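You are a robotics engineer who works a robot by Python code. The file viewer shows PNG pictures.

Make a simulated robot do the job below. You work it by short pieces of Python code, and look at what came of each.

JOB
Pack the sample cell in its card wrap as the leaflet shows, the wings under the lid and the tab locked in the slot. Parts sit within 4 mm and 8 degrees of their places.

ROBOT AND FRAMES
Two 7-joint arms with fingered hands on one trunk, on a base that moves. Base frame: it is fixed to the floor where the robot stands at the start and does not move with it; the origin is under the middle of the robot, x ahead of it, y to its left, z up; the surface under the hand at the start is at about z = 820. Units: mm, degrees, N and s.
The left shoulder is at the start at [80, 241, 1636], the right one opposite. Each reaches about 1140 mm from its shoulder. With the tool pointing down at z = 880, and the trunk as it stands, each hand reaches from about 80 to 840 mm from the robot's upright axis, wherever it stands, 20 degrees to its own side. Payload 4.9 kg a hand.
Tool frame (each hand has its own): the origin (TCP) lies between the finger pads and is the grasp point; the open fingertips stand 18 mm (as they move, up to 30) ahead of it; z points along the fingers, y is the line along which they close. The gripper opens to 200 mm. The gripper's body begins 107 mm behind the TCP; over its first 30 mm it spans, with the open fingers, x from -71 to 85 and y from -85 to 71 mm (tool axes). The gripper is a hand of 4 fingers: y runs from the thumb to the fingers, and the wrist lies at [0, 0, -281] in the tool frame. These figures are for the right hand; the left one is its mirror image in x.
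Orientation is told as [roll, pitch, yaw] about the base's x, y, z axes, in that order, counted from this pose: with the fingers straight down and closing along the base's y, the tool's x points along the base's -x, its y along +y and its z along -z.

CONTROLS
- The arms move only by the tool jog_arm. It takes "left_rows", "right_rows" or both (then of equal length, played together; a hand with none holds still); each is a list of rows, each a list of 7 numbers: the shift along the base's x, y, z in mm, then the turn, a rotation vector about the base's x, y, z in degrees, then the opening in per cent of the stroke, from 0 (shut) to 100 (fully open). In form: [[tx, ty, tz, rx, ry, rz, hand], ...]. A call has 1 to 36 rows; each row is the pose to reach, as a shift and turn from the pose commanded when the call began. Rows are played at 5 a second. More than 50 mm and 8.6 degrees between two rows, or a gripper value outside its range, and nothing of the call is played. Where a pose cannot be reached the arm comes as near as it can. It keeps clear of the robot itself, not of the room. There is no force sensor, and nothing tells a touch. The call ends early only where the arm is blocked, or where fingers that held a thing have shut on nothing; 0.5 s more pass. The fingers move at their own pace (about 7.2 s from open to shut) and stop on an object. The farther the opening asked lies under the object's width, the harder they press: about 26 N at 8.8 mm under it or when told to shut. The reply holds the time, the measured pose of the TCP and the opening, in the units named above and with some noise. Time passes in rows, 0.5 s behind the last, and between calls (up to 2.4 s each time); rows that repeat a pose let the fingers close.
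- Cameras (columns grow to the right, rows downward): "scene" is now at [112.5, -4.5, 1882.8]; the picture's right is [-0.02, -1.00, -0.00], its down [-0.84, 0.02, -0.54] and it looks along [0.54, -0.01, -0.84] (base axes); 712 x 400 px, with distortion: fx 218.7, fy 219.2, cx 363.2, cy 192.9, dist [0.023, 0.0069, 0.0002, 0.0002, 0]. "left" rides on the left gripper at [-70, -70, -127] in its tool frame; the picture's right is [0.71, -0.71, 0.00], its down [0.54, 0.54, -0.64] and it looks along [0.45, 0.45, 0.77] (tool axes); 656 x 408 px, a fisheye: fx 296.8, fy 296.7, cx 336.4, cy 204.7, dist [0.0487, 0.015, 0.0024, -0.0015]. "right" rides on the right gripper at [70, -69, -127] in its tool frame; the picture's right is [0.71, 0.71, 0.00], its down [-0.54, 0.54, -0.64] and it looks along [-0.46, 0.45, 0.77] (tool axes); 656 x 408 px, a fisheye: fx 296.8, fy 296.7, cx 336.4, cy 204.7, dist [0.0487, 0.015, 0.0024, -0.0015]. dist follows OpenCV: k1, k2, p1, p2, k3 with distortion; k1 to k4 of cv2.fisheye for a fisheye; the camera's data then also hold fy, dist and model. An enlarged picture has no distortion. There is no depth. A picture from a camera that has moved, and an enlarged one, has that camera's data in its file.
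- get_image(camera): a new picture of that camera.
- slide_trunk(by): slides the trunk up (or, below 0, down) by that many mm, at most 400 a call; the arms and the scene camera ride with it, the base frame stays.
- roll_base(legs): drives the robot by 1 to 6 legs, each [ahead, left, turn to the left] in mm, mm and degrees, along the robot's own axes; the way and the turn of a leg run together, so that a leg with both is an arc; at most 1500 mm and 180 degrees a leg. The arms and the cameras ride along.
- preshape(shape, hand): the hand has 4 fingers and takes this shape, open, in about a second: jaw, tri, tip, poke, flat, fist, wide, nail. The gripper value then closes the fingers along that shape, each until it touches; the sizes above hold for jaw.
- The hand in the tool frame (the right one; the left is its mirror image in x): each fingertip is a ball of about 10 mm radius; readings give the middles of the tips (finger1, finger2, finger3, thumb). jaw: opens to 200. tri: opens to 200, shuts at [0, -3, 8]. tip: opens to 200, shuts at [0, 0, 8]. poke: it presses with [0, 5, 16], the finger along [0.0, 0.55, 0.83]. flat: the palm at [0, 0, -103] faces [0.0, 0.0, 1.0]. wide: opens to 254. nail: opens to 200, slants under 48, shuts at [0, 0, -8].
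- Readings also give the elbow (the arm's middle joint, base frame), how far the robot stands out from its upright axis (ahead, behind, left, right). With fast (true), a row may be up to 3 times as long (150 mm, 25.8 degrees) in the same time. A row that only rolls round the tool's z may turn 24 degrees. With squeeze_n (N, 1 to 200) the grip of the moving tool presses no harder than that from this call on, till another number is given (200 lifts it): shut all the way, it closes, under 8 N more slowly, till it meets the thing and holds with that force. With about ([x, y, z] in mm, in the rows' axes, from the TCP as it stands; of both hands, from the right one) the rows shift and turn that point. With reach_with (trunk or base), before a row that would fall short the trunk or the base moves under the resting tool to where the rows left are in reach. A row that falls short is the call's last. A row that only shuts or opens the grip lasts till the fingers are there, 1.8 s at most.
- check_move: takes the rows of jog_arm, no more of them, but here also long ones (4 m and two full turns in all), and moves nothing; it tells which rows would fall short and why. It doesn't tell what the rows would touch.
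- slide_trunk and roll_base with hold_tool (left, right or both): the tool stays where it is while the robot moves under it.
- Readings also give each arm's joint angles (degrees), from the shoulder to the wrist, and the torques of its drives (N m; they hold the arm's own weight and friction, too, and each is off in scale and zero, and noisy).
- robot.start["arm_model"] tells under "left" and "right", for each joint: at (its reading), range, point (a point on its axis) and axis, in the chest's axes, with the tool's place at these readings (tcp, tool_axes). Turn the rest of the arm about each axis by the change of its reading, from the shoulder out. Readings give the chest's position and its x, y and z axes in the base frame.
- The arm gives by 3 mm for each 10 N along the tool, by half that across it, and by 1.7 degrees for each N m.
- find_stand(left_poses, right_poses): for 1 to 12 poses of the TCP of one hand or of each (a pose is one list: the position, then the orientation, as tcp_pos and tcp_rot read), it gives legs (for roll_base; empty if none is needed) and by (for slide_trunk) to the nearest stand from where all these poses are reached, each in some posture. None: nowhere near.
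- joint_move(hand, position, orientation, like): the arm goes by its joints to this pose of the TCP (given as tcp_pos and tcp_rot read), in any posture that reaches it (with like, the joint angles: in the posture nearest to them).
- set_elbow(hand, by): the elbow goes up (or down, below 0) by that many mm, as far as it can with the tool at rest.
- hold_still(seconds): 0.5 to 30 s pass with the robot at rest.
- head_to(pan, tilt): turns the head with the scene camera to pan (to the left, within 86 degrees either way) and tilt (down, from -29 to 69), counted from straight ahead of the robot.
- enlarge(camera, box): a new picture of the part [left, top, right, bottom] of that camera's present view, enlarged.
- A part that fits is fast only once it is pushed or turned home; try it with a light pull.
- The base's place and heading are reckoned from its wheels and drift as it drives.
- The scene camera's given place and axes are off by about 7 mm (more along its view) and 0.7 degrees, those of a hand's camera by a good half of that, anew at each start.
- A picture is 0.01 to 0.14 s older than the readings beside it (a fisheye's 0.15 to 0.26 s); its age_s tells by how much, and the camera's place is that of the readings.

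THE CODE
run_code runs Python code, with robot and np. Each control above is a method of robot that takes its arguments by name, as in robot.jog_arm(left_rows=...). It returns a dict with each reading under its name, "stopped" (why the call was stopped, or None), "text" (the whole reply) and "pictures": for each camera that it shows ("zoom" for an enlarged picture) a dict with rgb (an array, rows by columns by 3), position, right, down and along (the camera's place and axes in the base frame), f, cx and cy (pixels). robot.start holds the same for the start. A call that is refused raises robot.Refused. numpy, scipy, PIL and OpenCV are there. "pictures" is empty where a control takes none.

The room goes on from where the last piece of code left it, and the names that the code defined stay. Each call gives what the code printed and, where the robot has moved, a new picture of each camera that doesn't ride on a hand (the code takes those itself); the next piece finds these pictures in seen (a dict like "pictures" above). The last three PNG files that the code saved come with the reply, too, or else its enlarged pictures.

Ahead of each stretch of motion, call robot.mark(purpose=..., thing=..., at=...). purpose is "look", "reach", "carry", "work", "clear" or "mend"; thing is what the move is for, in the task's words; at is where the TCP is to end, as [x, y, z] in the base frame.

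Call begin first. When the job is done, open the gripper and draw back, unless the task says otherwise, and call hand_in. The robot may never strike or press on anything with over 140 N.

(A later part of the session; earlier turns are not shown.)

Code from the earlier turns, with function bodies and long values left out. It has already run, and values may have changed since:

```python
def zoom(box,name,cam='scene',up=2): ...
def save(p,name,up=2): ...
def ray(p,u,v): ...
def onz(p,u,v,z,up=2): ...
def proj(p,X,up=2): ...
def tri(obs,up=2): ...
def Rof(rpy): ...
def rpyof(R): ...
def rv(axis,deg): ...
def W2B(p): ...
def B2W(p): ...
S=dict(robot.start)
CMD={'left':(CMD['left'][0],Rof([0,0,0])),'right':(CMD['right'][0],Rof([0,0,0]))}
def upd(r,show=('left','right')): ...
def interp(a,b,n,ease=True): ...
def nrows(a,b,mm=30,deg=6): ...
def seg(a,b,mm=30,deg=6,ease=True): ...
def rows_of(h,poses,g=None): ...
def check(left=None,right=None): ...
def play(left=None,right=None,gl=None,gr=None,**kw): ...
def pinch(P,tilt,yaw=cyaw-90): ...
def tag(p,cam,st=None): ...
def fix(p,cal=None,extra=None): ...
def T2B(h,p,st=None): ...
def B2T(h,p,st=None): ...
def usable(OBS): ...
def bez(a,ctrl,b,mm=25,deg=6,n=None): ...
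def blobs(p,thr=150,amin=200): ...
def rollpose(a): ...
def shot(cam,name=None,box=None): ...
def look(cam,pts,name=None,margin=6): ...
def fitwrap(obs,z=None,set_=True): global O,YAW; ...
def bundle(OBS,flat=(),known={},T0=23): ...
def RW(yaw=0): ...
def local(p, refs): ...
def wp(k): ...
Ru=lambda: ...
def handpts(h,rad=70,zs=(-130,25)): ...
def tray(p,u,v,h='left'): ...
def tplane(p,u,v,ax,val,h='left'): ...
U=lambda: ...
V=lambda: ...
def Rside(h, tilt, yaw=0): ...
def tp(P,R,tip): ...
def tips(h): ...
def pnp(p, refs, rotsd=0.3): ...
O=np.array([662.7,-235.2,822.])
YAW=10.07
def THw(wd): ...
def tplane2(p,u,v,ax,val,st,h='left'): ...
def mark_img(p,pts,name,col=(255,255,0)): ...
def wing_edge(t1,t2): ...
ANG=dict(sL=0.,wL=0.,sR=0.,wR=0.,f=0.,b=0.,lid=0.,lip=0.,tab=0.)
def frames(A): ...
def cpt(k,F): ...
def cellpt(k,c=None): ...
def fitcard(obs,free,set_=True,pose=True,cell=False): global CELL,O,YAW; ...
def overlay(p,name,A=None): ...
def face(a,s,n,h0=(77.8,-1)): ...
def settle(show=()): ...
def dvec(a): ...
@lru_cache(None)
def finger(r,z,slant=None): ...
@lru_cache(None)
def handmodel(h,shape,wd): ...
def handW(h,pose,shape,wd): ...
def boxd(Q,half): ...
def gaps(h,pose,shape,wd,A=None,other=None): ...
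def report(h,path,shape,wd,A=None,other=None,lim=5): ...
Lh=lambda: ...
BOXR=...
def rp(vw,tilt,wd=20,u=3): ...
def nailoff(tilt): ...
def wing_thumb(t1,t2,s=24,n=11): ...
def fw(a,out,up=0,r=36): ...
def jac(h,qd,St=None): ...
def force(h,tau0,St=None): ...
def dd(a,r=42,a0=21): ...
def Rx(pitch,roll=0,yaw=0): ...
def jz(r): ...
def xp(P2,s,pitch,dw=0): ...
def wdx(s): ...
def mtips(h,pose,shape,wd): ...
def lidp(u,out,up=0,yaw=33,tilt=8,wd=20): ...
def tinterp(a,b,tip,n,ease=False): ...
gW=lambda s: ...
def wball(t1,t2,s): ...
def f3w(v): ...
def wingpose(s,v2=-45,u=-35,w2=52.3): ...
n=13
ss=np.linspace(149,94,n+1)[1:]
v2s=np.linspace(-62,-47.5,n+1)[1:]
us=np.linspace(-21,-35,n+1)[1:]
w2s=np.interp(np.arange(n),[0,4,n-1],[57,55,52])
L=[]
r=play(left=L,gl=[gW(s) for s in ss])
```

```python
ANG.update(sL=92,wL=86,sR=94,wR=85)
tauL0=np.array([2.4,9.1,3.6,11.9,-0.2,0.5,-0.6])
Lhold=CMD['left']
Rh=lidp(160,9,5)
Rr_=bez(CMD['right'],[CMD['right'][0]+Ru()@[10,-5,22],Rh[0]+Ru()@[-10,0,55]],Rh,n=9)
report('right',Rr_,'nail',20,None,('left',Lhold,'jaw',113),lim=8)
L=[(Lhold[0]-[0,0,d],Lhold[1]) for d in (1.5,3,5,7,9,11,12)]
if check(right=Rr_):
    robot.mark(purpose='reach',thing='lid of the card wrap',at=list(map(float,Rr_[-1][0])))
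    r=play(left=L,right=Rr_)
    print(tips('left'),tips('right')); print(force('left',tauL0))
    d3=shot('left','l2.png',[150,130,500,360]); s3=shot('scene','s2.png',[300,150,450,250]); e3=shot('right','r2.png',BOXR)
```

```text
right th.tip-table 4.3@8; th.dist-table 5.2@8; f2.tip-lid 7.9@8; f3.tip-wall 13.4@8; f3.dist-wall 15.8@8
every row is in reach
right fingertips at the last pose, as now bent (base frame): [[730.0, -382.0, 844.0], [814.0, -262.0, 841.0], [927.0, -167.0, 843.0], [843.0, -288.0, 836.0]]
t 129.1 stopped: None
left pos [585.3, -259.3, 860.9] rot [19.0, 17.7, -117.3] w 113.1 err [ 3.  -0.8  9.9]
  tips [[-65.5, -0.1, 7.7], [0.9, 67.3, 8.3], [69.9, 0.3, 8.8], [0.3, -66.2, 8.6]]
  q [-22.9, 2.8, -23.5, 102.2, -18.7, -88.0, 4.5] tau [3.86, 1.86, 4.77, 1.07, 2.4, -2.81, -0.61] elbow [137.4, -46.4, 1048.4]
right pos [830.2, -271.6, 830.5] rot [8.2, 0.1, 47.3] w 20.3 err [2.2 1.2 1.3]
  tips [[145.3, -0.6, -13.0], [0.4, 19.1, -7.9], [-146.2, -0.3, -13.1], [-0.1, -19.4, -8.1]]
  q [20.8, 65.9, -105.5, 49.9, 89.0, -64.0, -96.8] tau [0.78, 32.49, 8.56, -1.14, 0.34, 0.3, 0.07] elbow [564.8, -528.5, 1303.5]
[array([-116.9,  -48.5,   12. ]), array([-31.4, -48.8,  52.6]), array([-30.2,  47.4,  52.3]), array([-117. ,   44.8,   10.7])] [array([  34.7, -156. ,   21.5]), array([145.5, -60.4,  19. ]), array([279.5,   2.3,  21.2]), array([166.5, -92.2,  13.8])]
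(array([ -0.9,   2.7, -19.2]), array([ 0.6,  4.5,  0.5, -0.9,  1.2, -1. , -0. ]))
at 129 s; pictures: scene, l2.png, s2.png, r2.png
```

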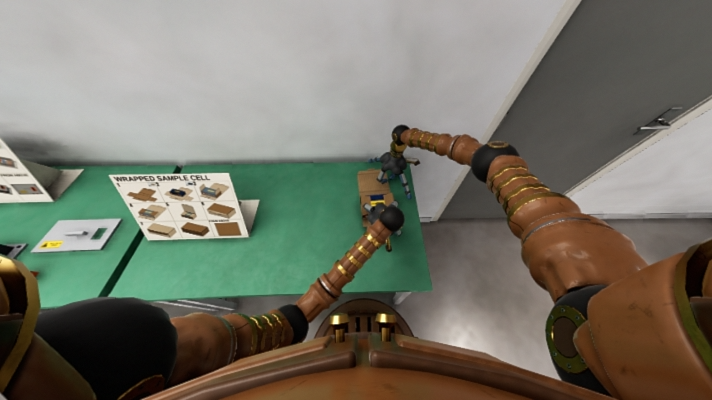

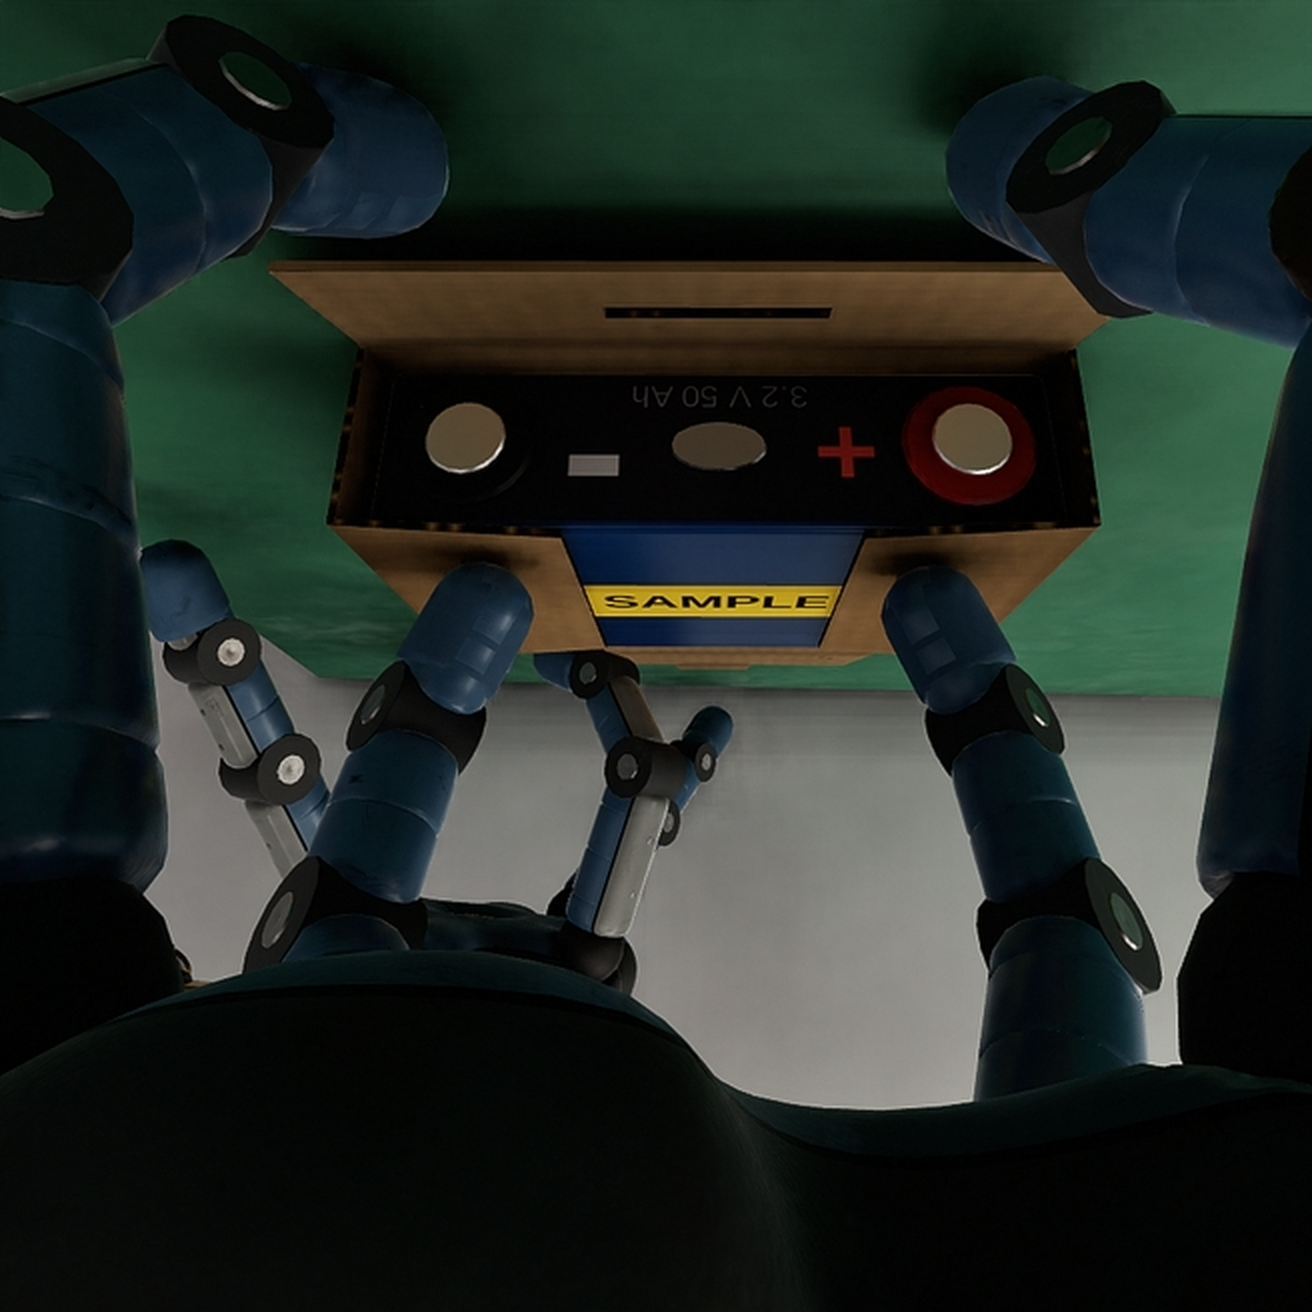

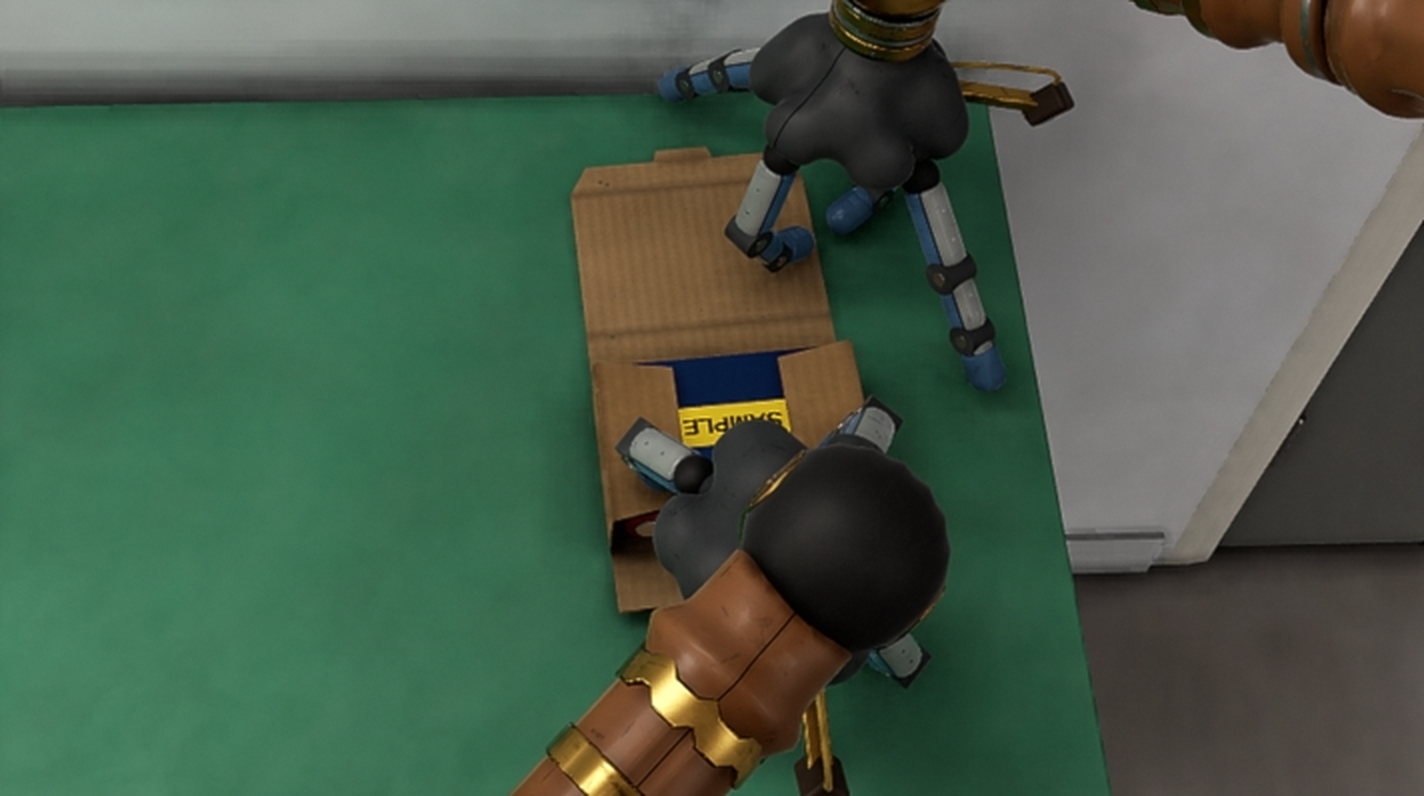

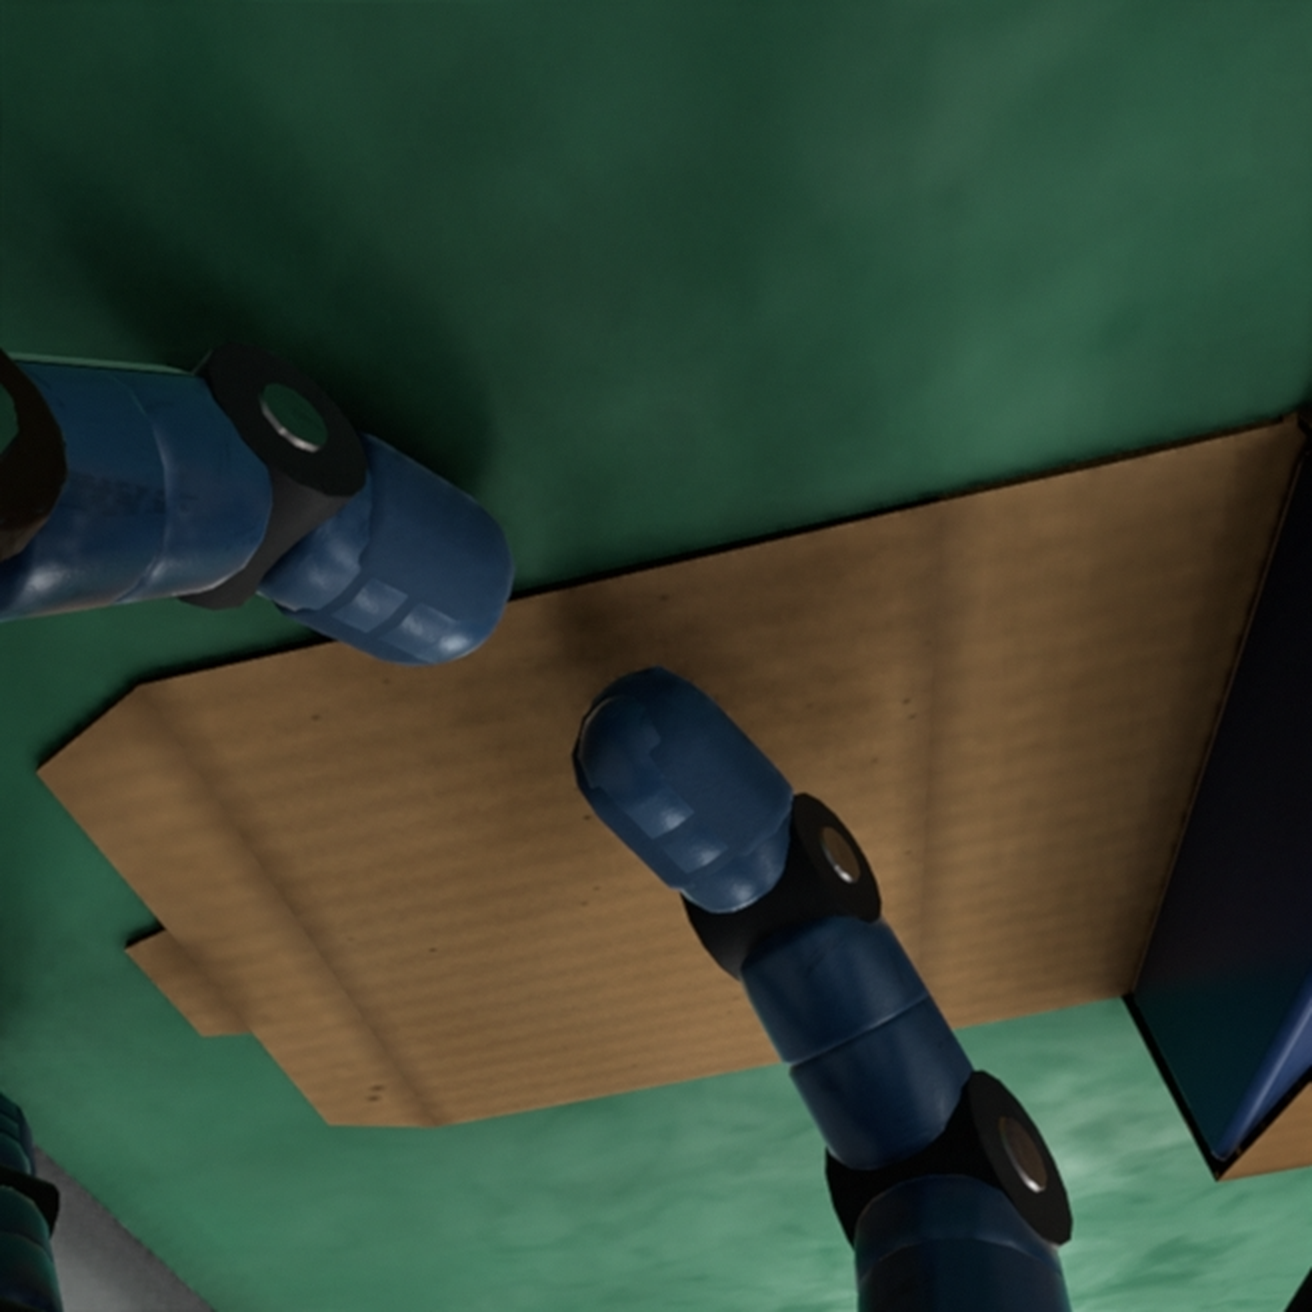

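```python
e3=shot('right',None,BOXR)
obs=[('lidR',e3,(139,686)),('lipR',e3,(37,772)),('tabR',e3,(124,947)),('tabL',e3,(203,1036)),('lipL',e3,(328,1123)),('lidL',e3,(439,1127)),('bBL',e3,(1122,997)),('sLb-',e3,(1218,1180)),
 ('lipL',s3,(584,170)),('lidL',s3,(572,200)),('tabL',s3,(657,152)),('tabR',s3,(707,148)),('fL',s3,(619,611)),('wLb-',s3,(673,367)),('wRb-',s3,(777,357)),('sRb-',s3,(851,340)),
 ('fR',d3,(268,271)),('slot1',d3,(604,307)),('slot4',d3,(832,308)),('sRf-',d3,(327,525)),('sLf-',d3,(1101,526)),('wRf-',d3,(559,535)),('wLf-',d3,(866,536))]
fitcard(obs,['f','sR','wR','sL','wL']); print(O,YAW)
q=fix(e3); print([B2W(onz(q,*uv,822)) for uv in ((139,686),(330,643),(515,600),(940,501),(1280,419))], tips('right'))
print(B2W(q['position']), B2W(T2B('right',np.array([70,-69,-127]))))
```

```text
pose d [0.9 0.  0.2] cell [ 3.6  0.2 -0.3] {'f': (14.0, 0.6), 'sR': (91.4, 0.5), 'wR': (90.7, 0.8), 'sL': (93.3, 0.6), 'wL': (88.6, 0.9)} cam shifts {('right', 129.1): array([-0.1,  1.6,  0. ]), ('scene', 129.1): array([ 0. , -0.4, -0.1]), ('left', 129.1): array([0. , 1.3, 1.1])} worst lidL 2.4
[ 661.7 -237.4  822. ] 14.650570786717179
[array([210.3, -75.4,   0. ]), array([182.5, -75.2,   0. ]), array([156.1, -75.3,   0. ]), array([ 98.5, -75.4,   0. ]), array([ 55.1, -76.1,   0. ])] [array([  33.3, -156.1,   21.5]), array([144.4, -60.9,  19. ]), array([278.6,   1.4,  21.2]), array([165.4, -92.7,  13.8])]
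[ 142.7 -181.1  119.9] [ 142.2 -186.1  124.5]
at 129 s; pictures: 326_zoom.png
```

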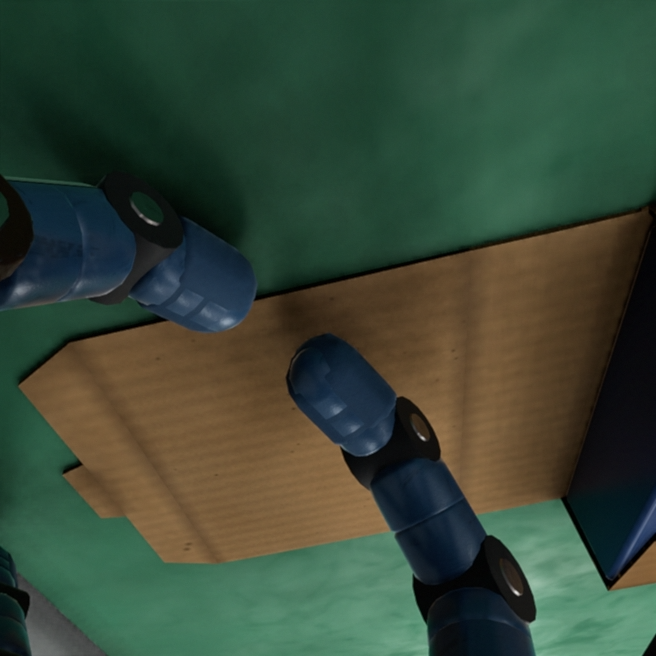

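```python
def lidarc(b,l,s): return np.array([53.2+45.2*np.cos(np.radians(b))+s*np.cos(np.radians(b+l)),0,-1+45.2*np.sin(np.radians(b))+s*np.sin(np.radians(b+l))])
Rr_=[lidp(159,6.5,1.5),lidp(159,4,-1.5),lidp(159,1.5,-2.8),lidp(159,-1.5,-2.8),lidp(159,-4.5,-2.5)]
robot.mark(purpose='reach',thing='lid of the card wrap',at=list(map(float,Rr_[-1][0])))
tauR0=np.array(S['right_joint torques'])
r=play(right=Rr_)
print(tips('right'),force('right',tauR0))
e3=shot('right','r2.png',BOXR)
```

```text
t 130.6 stopped: None
right pos [825.3, -263.4, 825.3] rot [7.9, 0.1, 47.6] w 21.3 err [ 0.7 -4.2  3.6]
  tips [[145.3, -0.6, -13.0], [0.4, 19.1, -7.9], [-146.2, -0.3, -13.1], [-0.3, -20.8, -8.3]]
  q [19.6, 65.3, -105.2, 49.2, 88.3, -63.8, -96.3] tau [-3.96, 28.67, 9.48, 1.62, 1.61, 1.15, -0.04] elbow [565.8, -515.0, 1299.4]
[array([  31.1, -147.5,   16.3]), array([141.6, -51.7,  13.8]), array([275.5,  11.3,  16. ]), array([163.8, -84.6,   8.7])] (array([ 0.3,  6.6, -3.4]), array([-0.2, -0.1,  0.2, -0.2, -0. , -0.1, -0.1]))
at 131 s; pictures: scene, r2.png
```

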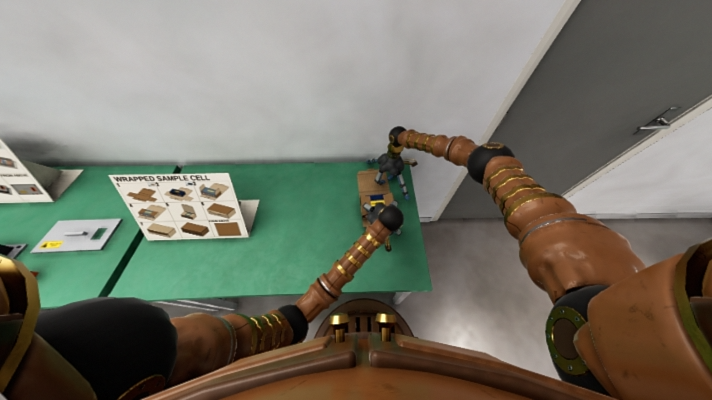

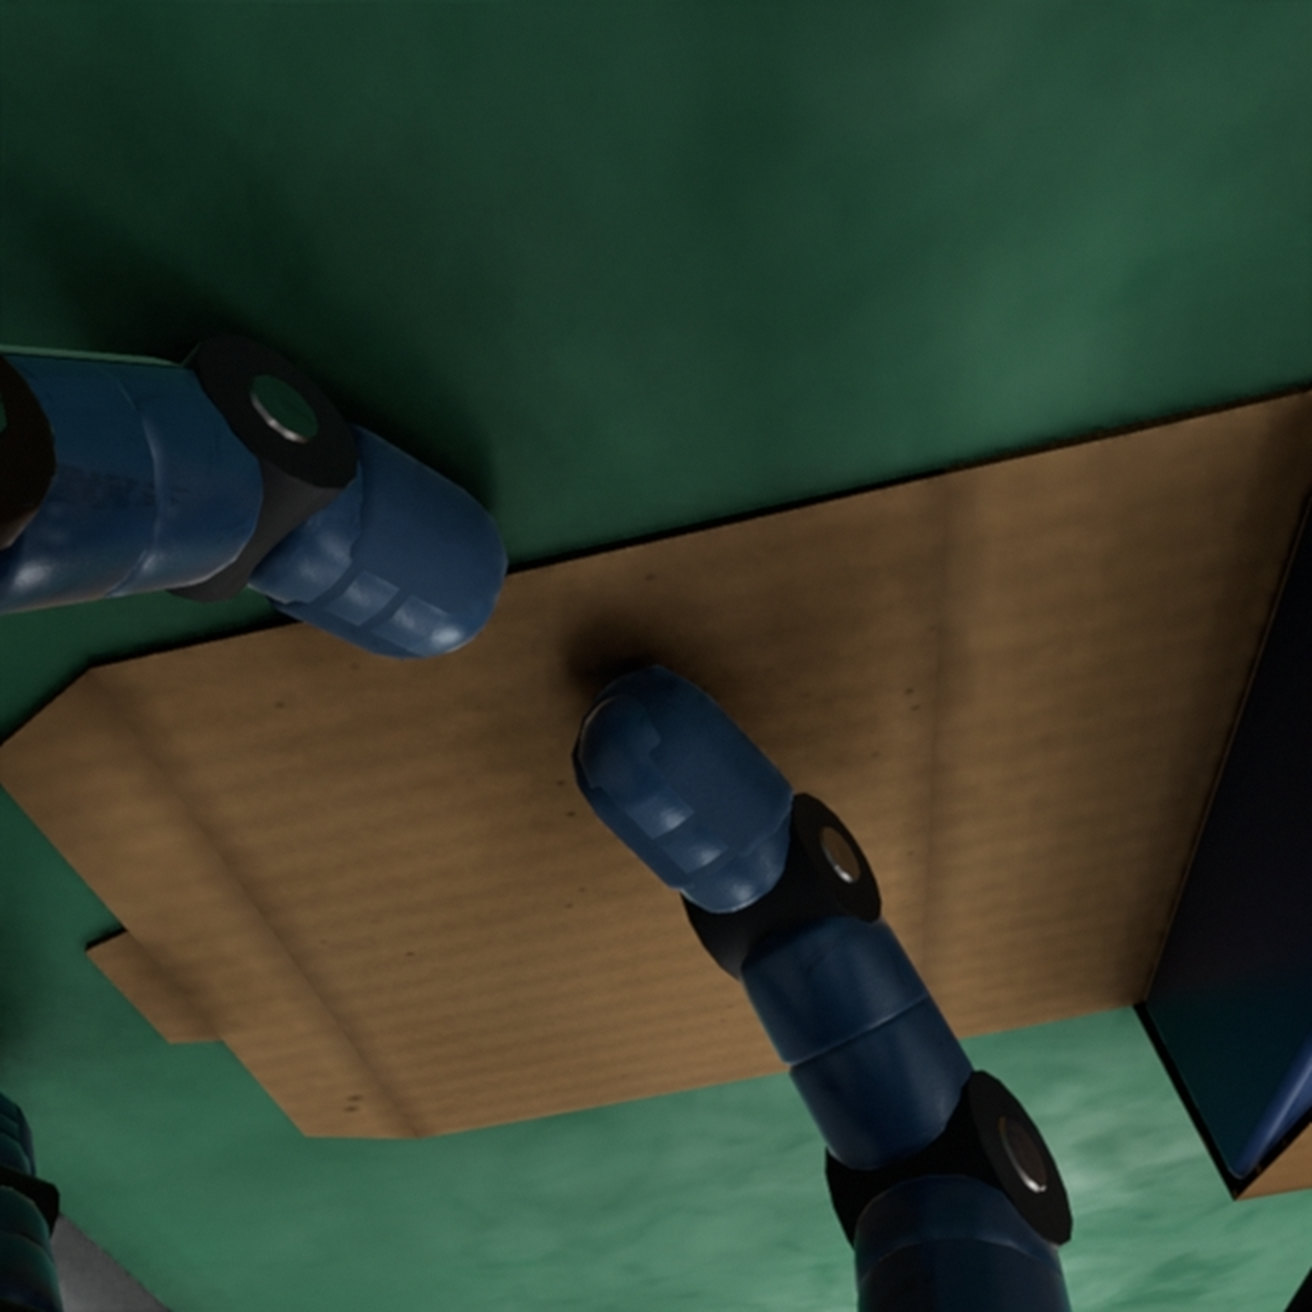

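```python
bs=[1.5,5,9.5,14.5,20,25,29,32]
Rr_=[]
for b in bs:
    d=lidarc(b,.6*b,64)-lidarc(0,0,64); p_,R_=lidp(159,-5.5-0.16*b,0); Rr_.append((p_+Ru()@d,R_))
report('right',Rr_,'nail',20,[dict(ANG,b=b,lid=.6*b) for b in bs],('left',Lhold,'jaw',113),lim=6)
robot.mark(purpose='work',thing='back wall and lid of the card wrap',at=list(map(float,Rr_[-1][0])))
r=play(right=Rr_)
print(tips('right'),tips('left'))
s3=shot('scene','s2.png',[300,150,450,250]); d3=shot('left','l2.png',[150,130,500,360]); e3=shot('right','r2.png',BOXR)
```

```text
right th.dist-lid -8.3@7; th.tip-lid -6.6@7; th.tip-table 3.2@0; f2.tip-lid 3.7@0; th.dist-table 4.0@0; f3.tip-wall 14.9@0; f3.dist-wall 17.3@0
t 132.8 stopped: None
right pos [793.0, -262.8, 898.9] rot [8.1, 0.1, 47.8] w 20.1 err [-0.2 -1.7  0.9]
  tips [[145.3, -0.6, -13.0], [0.4, 19.1, -7.9], [-146.2, -0.3, -13.1], [0.1, -19.9, -7.6]]
  q [27.8, 72.1, -108.0, 69.2, 87.3, -66.5, -84.9] tau [0.52, 31.04, 12.09, -0.22, 0.47, 0.09, 0.08] elbow [575.6, -580.0, 1346.4]
[array([   0.3, -139.2,   89.9]), array([110.5, -43.1,  87.4]), array([244.2,  20.4,  89.6]), array([131.9, -75.2,  81.6])] [array([-117.9,  -47.3,   13.4]), array([-34.3, -48.6,  52.9]), array([-33.8,  46.3,  53.1]), array([-117.8,   46. ,   12.6])]
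at 133 s; pictures: scene, s2.png, l2.png, r2.png
```

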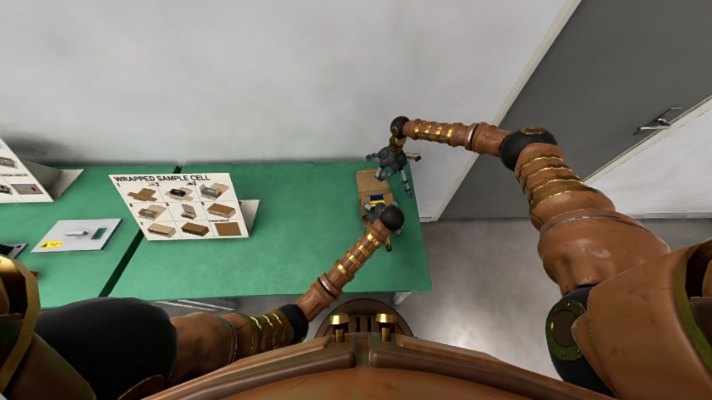

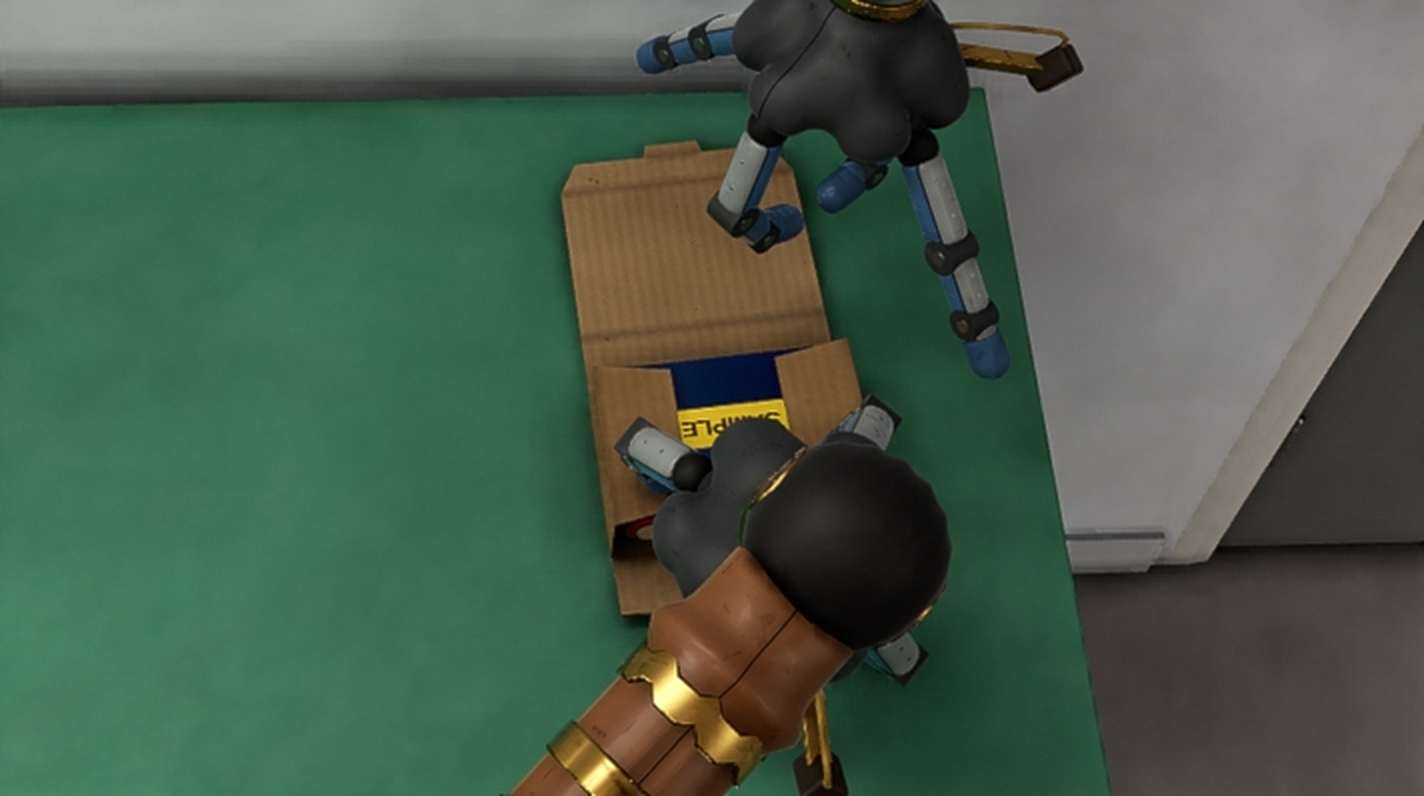

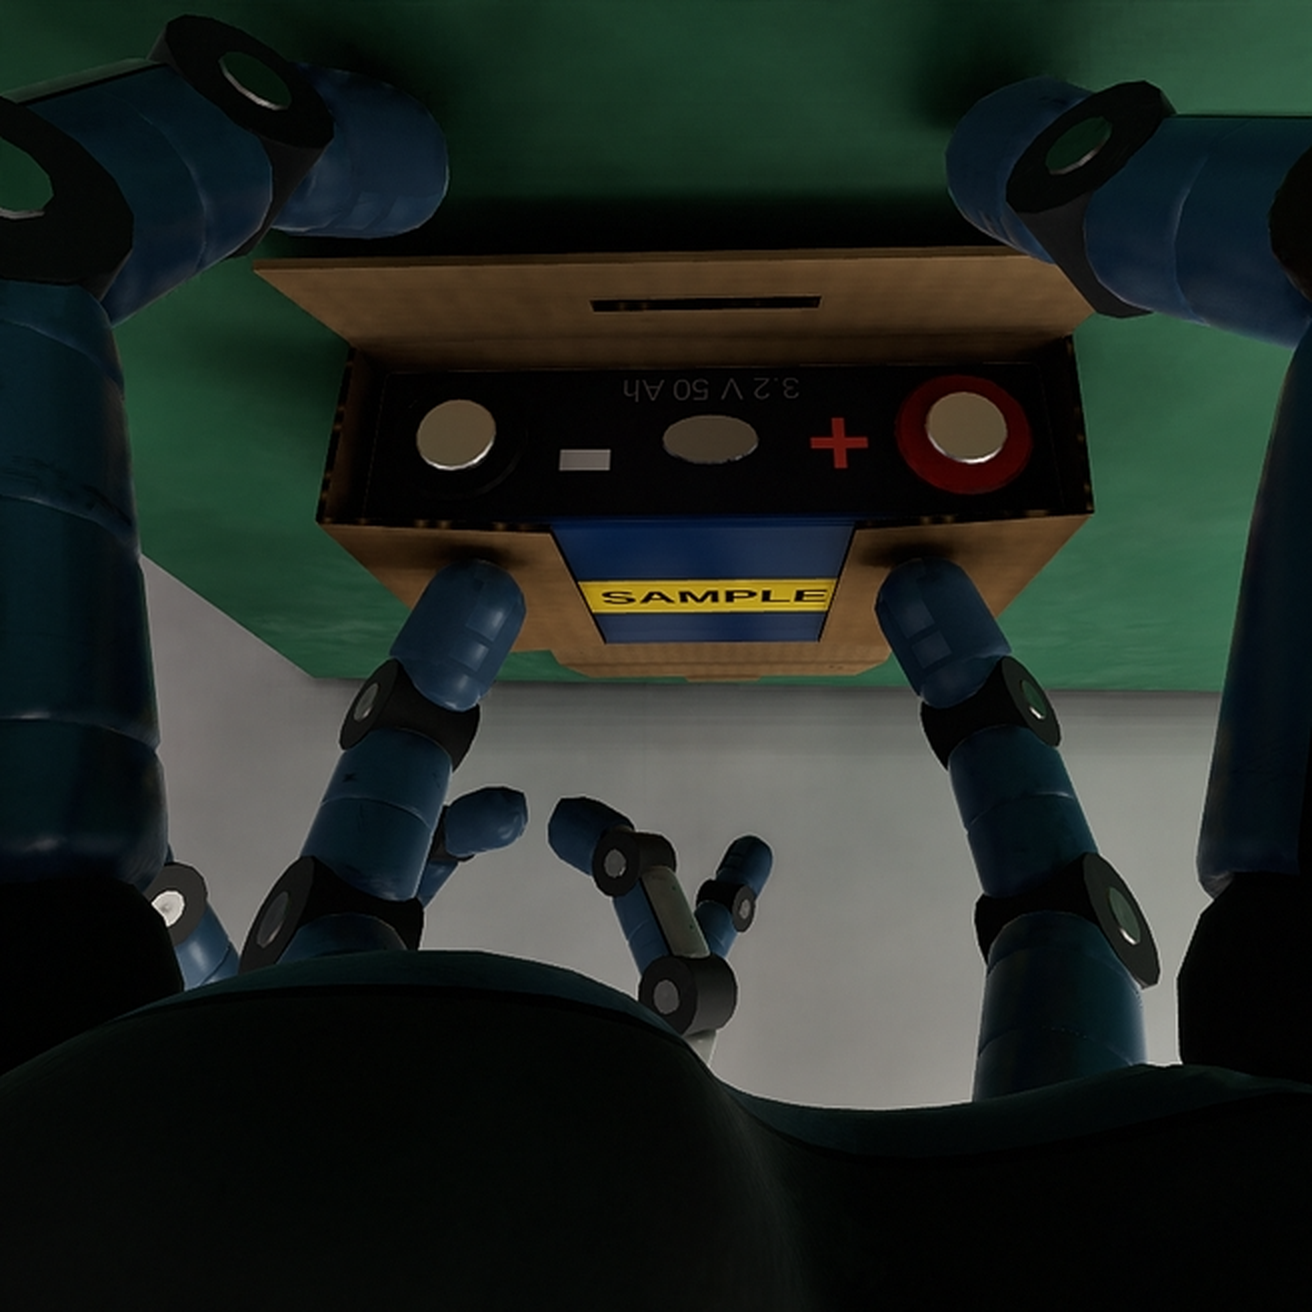

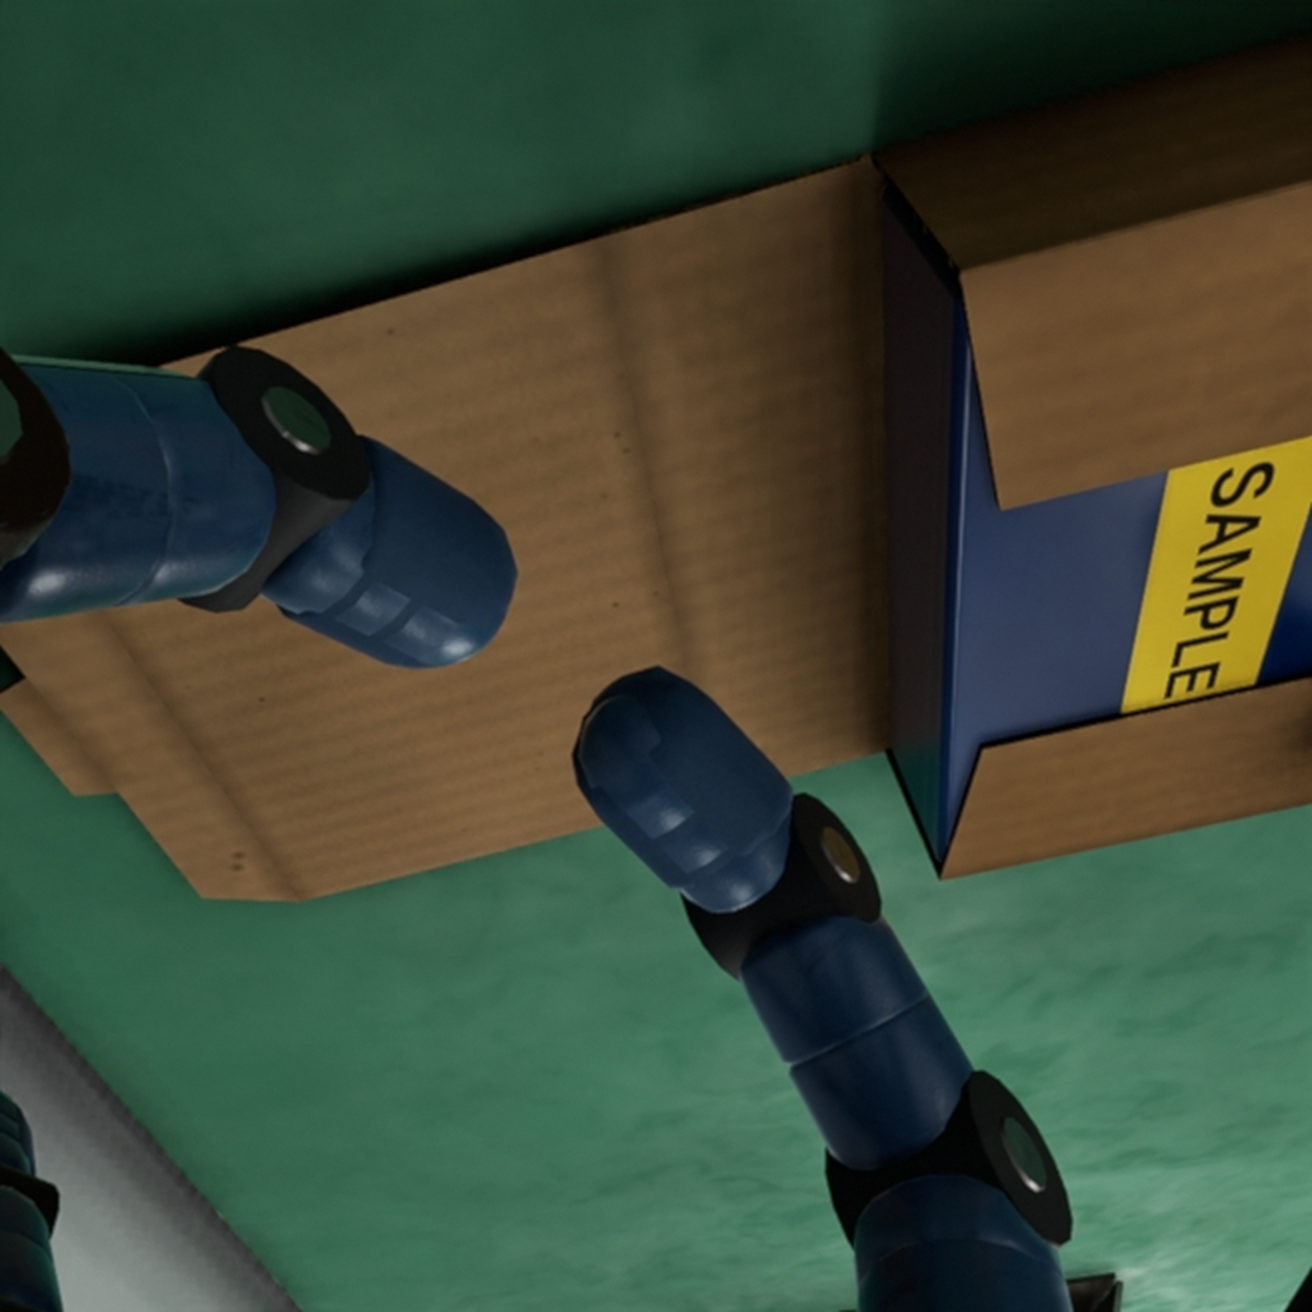

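```python
obs=[('tabL',e3,(76,796)),('tabL0',e3,(118,792)),('lipL',e3,(203,897)),('lidL',e3,(301,901)),('bBL',e3,(885,751)),('sLb-',e3,(942,880)),('wLb-',e3,(983,749)),('wRb-',e3,(1002,508)),('sRb-',e3,(960,270)),('lBL',e3,(1121,713)),
 ('lipL',s3,(574,167)),('lidL',s3,(561,198)),('tabL',s3,(646,146)),('tabR',s3,(696,141)),('fL',s3,(622,613)),('wLb-',s3,(670,370)),('wRb-',s3,(774,357)),('sRb-',s3,(847,338)),
 ('fR',d3,(253,270)),('slot1',d3,(590,300)),('slot4',d3,(821,296)),('sRf-',d3,(316,522)),('sLf-',d3,(1096,513)),('wRf-',d3,(550,532)),('wLf-',d3,(858,527)),('lipL',d3,(857,674)),('lipR',d3,(587,675)),('tabL',d3,(756,681)),('tabR',d3,(689,681)),('lidL',d3,(885,662))]
fitcard(obs,['f','sR','wR','sL','wL','b','lid'],cell=False); print(O,YAW)
for s in (40,62,80,100): print(s,lidarc(ANG['b'],ANG['lid'],s))
```

```text
pose d [-0.5  1.   1.4] cell [ 3.6  0.2 -0.3] {'f': (14.8, 0.6), 'sR': (91.7, 0.4), 'wR': (89.0, 0.6), 'sL': (92.9, 0.5), 'wL': (88.0, 0.8), 'b': (1.4, 3.1), 'lid': (1.3, 4.1)} cam shifts {('right', 132.8): array([-0.3,  0.9,  1.6]), ('scene', 132.8): array([ 0.1, -0.3, -0.1]), ('left', 132.8): array([-0.2,  0.8, -0.9])} worst lBL 7.1
[ 661.  -236.6  822. ] 16.037324427166865
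40 [138.3   0.    2.1]
62 [160.3   0.    3.1]
80 [178.3   0.    4. ]
100 [198.3   0.    4.9]
at 133 s; pictures: none, as the robot has not moved
```

```python
def lidp2(c,tilt,yaw=33):
    R=Rside('right',tilt,yaw); R8=Rside('right',8,yaw); d=np.array([-np.sin(np.radians(yaw)),np.cos(np.radians(yaw)),0])
    notch=THw(20)+R8.T@Ru()@(np.array([0,8.,-6.]))
    return tp(c,R,notch)
Rh=lidp(160,7,4)
Rr_=bez(CMD['right'],[Rh[0]+Ru()@[-6,0,40]],Rh,n=5)+[lidp(160,5,-1),lidp(160,2,-2),lidp(160,-1,-2),lidp(160,-3.5,-1.5)]
report('right',Rr_,'nail',20,None,('left',Lhold,'jaw',113),lim=6)
robot.mark(purpose='mend',thing='lid of the card wrap',at=list(map(float,Rr_[-1][0])))
r=play(right=Rr_)
print(tips('right'),force('right',tauR0))
e3=shot('right','r2.png',BOXR)
```

```text
right th.tip-lid -6.4@8; th.tip-table -2.7@6; f2.tip-lid -2.4@6; th.dist-table -1.8@7; th.dist-lid -1.5@8; f2.dist-lid 0.3@6; f2.tip-table 2.9@7; f1.tip-table 4.1@7; f3.tip-table 4.1@7; th.mid-table 5.3@6; f2.dist-table 5.4@6; f3.tip-wall 14.1@4; f3.dist-wall 16.4@4
t 134.9 stopped: None
right pos [825.0, -256.9, 825.7] rot [8.3, 0.1, 48.6] w 20.1 err [-0.5 -1.8  3. ]
  tips [[145.3, -0.6, -13.0], [0.4, 19.1, -7.9], [-146.2, -0.3, -13.1], [0.1, -19.9, -7.6]]
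  q [18.8, 65.5, -105.5, 48.4, 89.3, -63.6, -97.8] tau [-1.15, 31.88, 9.29, 0.0, 0.58, 0.56, 0.04] elbow [566.3, -513.1, 1299.7]
[array([  30.9, -145.1,   16.7]), array([142.1, -50.1,  14.3]), array([276.4,  12. ,  16.4]), array([163.1, -82.4,   8.3])] (array([ 0.3,  2.3, -0.2]), array([-0.3, -0. ,  0.1,  0. , -0.2, -0.1, -0. ]))
at 135 s; pictures: scene, r2.png
```

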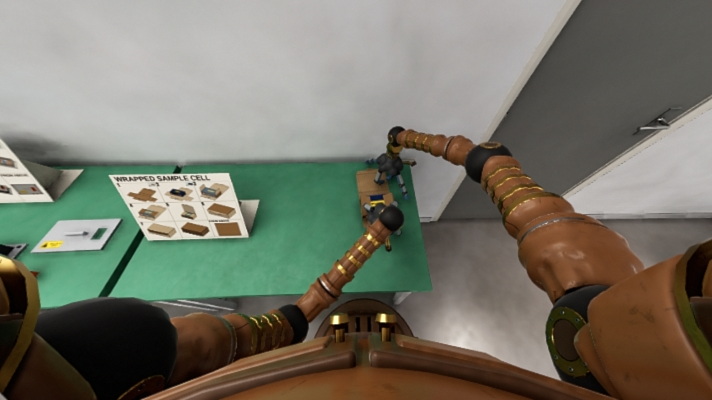

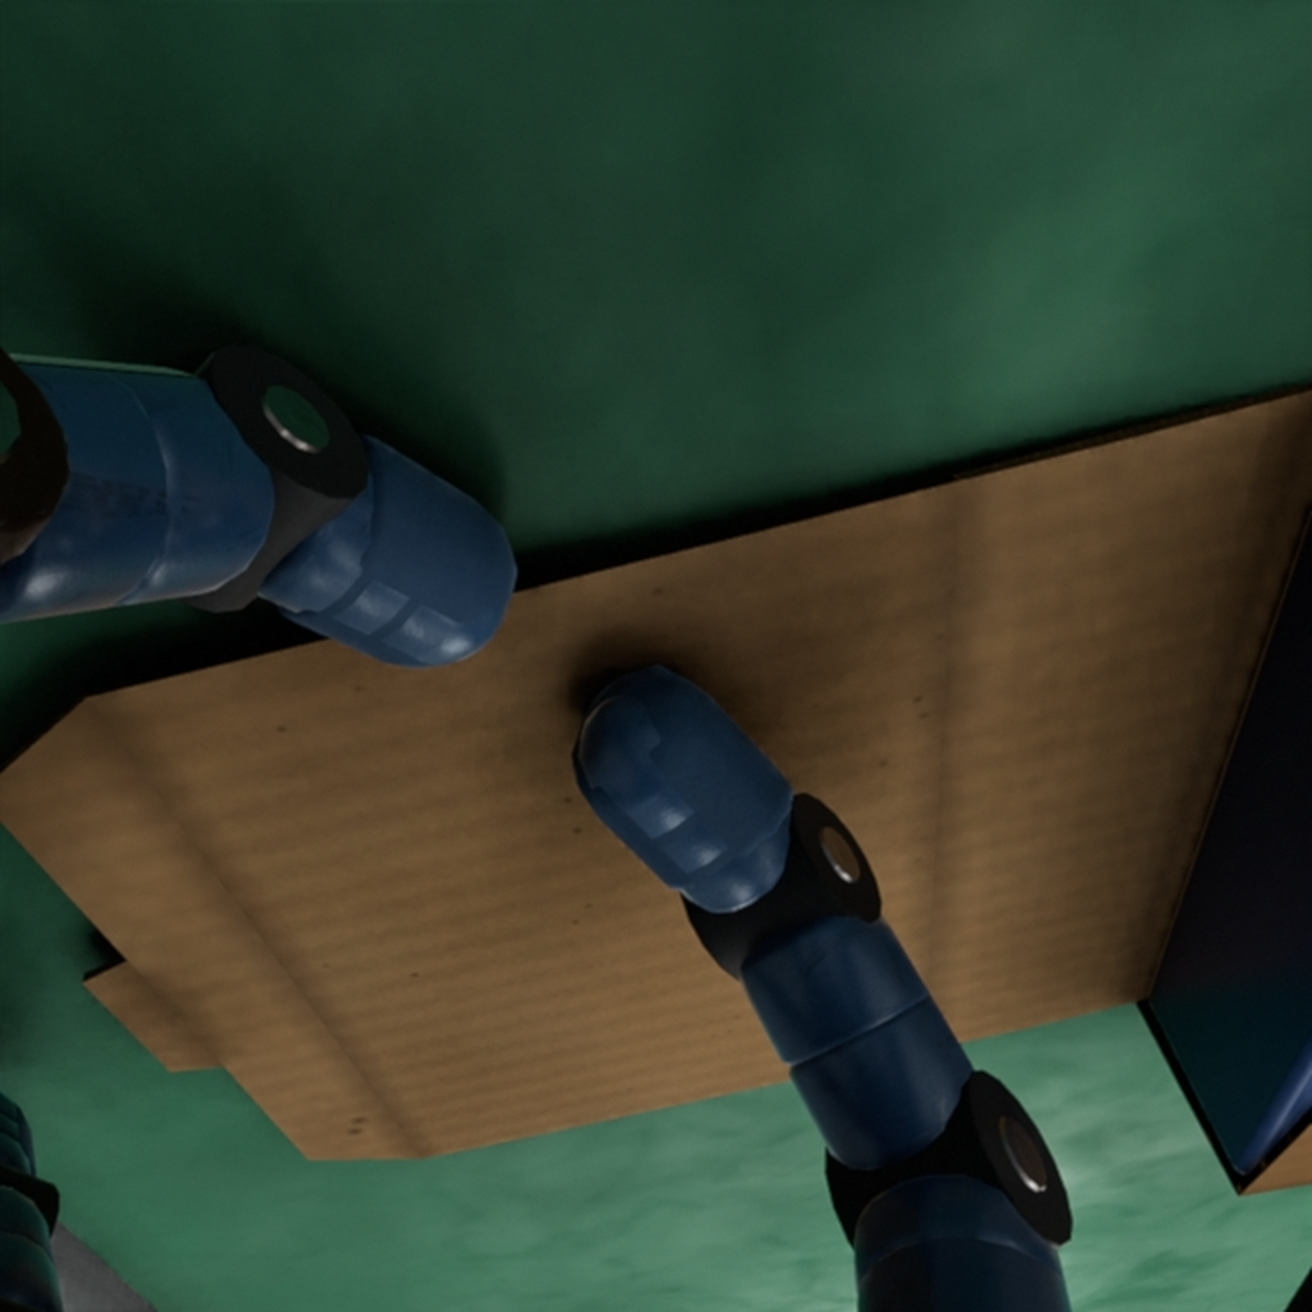

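```python
pc,Rc=CMD['right']; notch=THw(20)+Rc.T@Ru()@np.array([0,7.,-6.5]); c0=B2W(pc+Rc@notch)+[0,0,1]
bs=[2,6,11,17,23,29,35,40,43]; tl=[9,12,16,20,23,24,24,24,24]
Rr_=[tp(c0+lidarc(b+1,.6*b+.6,62)-lidarc(1,.6,62)+[0,min(2.5,1+b*.1),0],Rside('right',t,33),notch) for b,t in zip(bs,tl)]
report('right',Rr_,'nail',20,[dict(ANG,b=b+1,lid=.6*b+.6) for b in bs],('left',Lhold,'jaw',113),lim=6)
robot.mark(purpose='work',thing='back wall and lid of the card wrap',at=list(map(float,Rr_[-1][0])))
if check(right=Rr_):
    r=play(right=Rr_)
    print(tips('right'),tips('left'))
    s3=shot('scene','s2.png',[300,150,450,250]); d3=shot('left','l2.png',[150,130,500,360]); e3=shot('right','r2.png',BOXR)
```

```text
right th.tip-lid -8.2@3; th.dist-lid -3.2@3; f2.tip-lid 1.9@0; th.tip-table 3.8@0; th.dist-table 4.5@0; f2.dist-lid 4.8@0; f3.tip-wall 15.5@0; f3.dist-wall 17.7@0
every row is in reach
right fingertips at the last pose, as now bent (base frame): [[681.0, -383.0, 929.0], [763.0, -260.0, 932.0], [873.0, -162.0, 928.0], [789.0, -283.0, 916.0]]
t 137.1 stopped: None
right pos [775.3, -271.5, 917.2] rot [24.0, 0.1, 48.8] w 20.8 err [ 1.5 -3.3  2.1]
  tips [[145.3, -0.6, -13.0], [0.4, 19.1, -7.9], [-146.2, -0.3, -13.1], [0.2, -19.0, -9.1]]
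  q [30.7, 67.6, -100.1, 62.4, 98.8, -74.1, -100.1] tau [-3.36, 28.13, 12.15, 3.04, 2.46, 0.46, -0.01] elbow [559.2, -596.4, 1317.7]
[array([ -18.8, -148.7,  107.1]), array([ 92.2, -53.4, 110.2]), array([226.2,   9.3, 106.8]), array([111.4, -82.9,  95.8])] [array([-118.3,  -45.7,   13.1]), array([-34. , -48.4,  53.2]), array([-31.9,  46. ,  54. ]), array([-116.3,   47.6,   12.3])]
at 137 s; pictures: scene, s2.png, l2.png, r2.png
```

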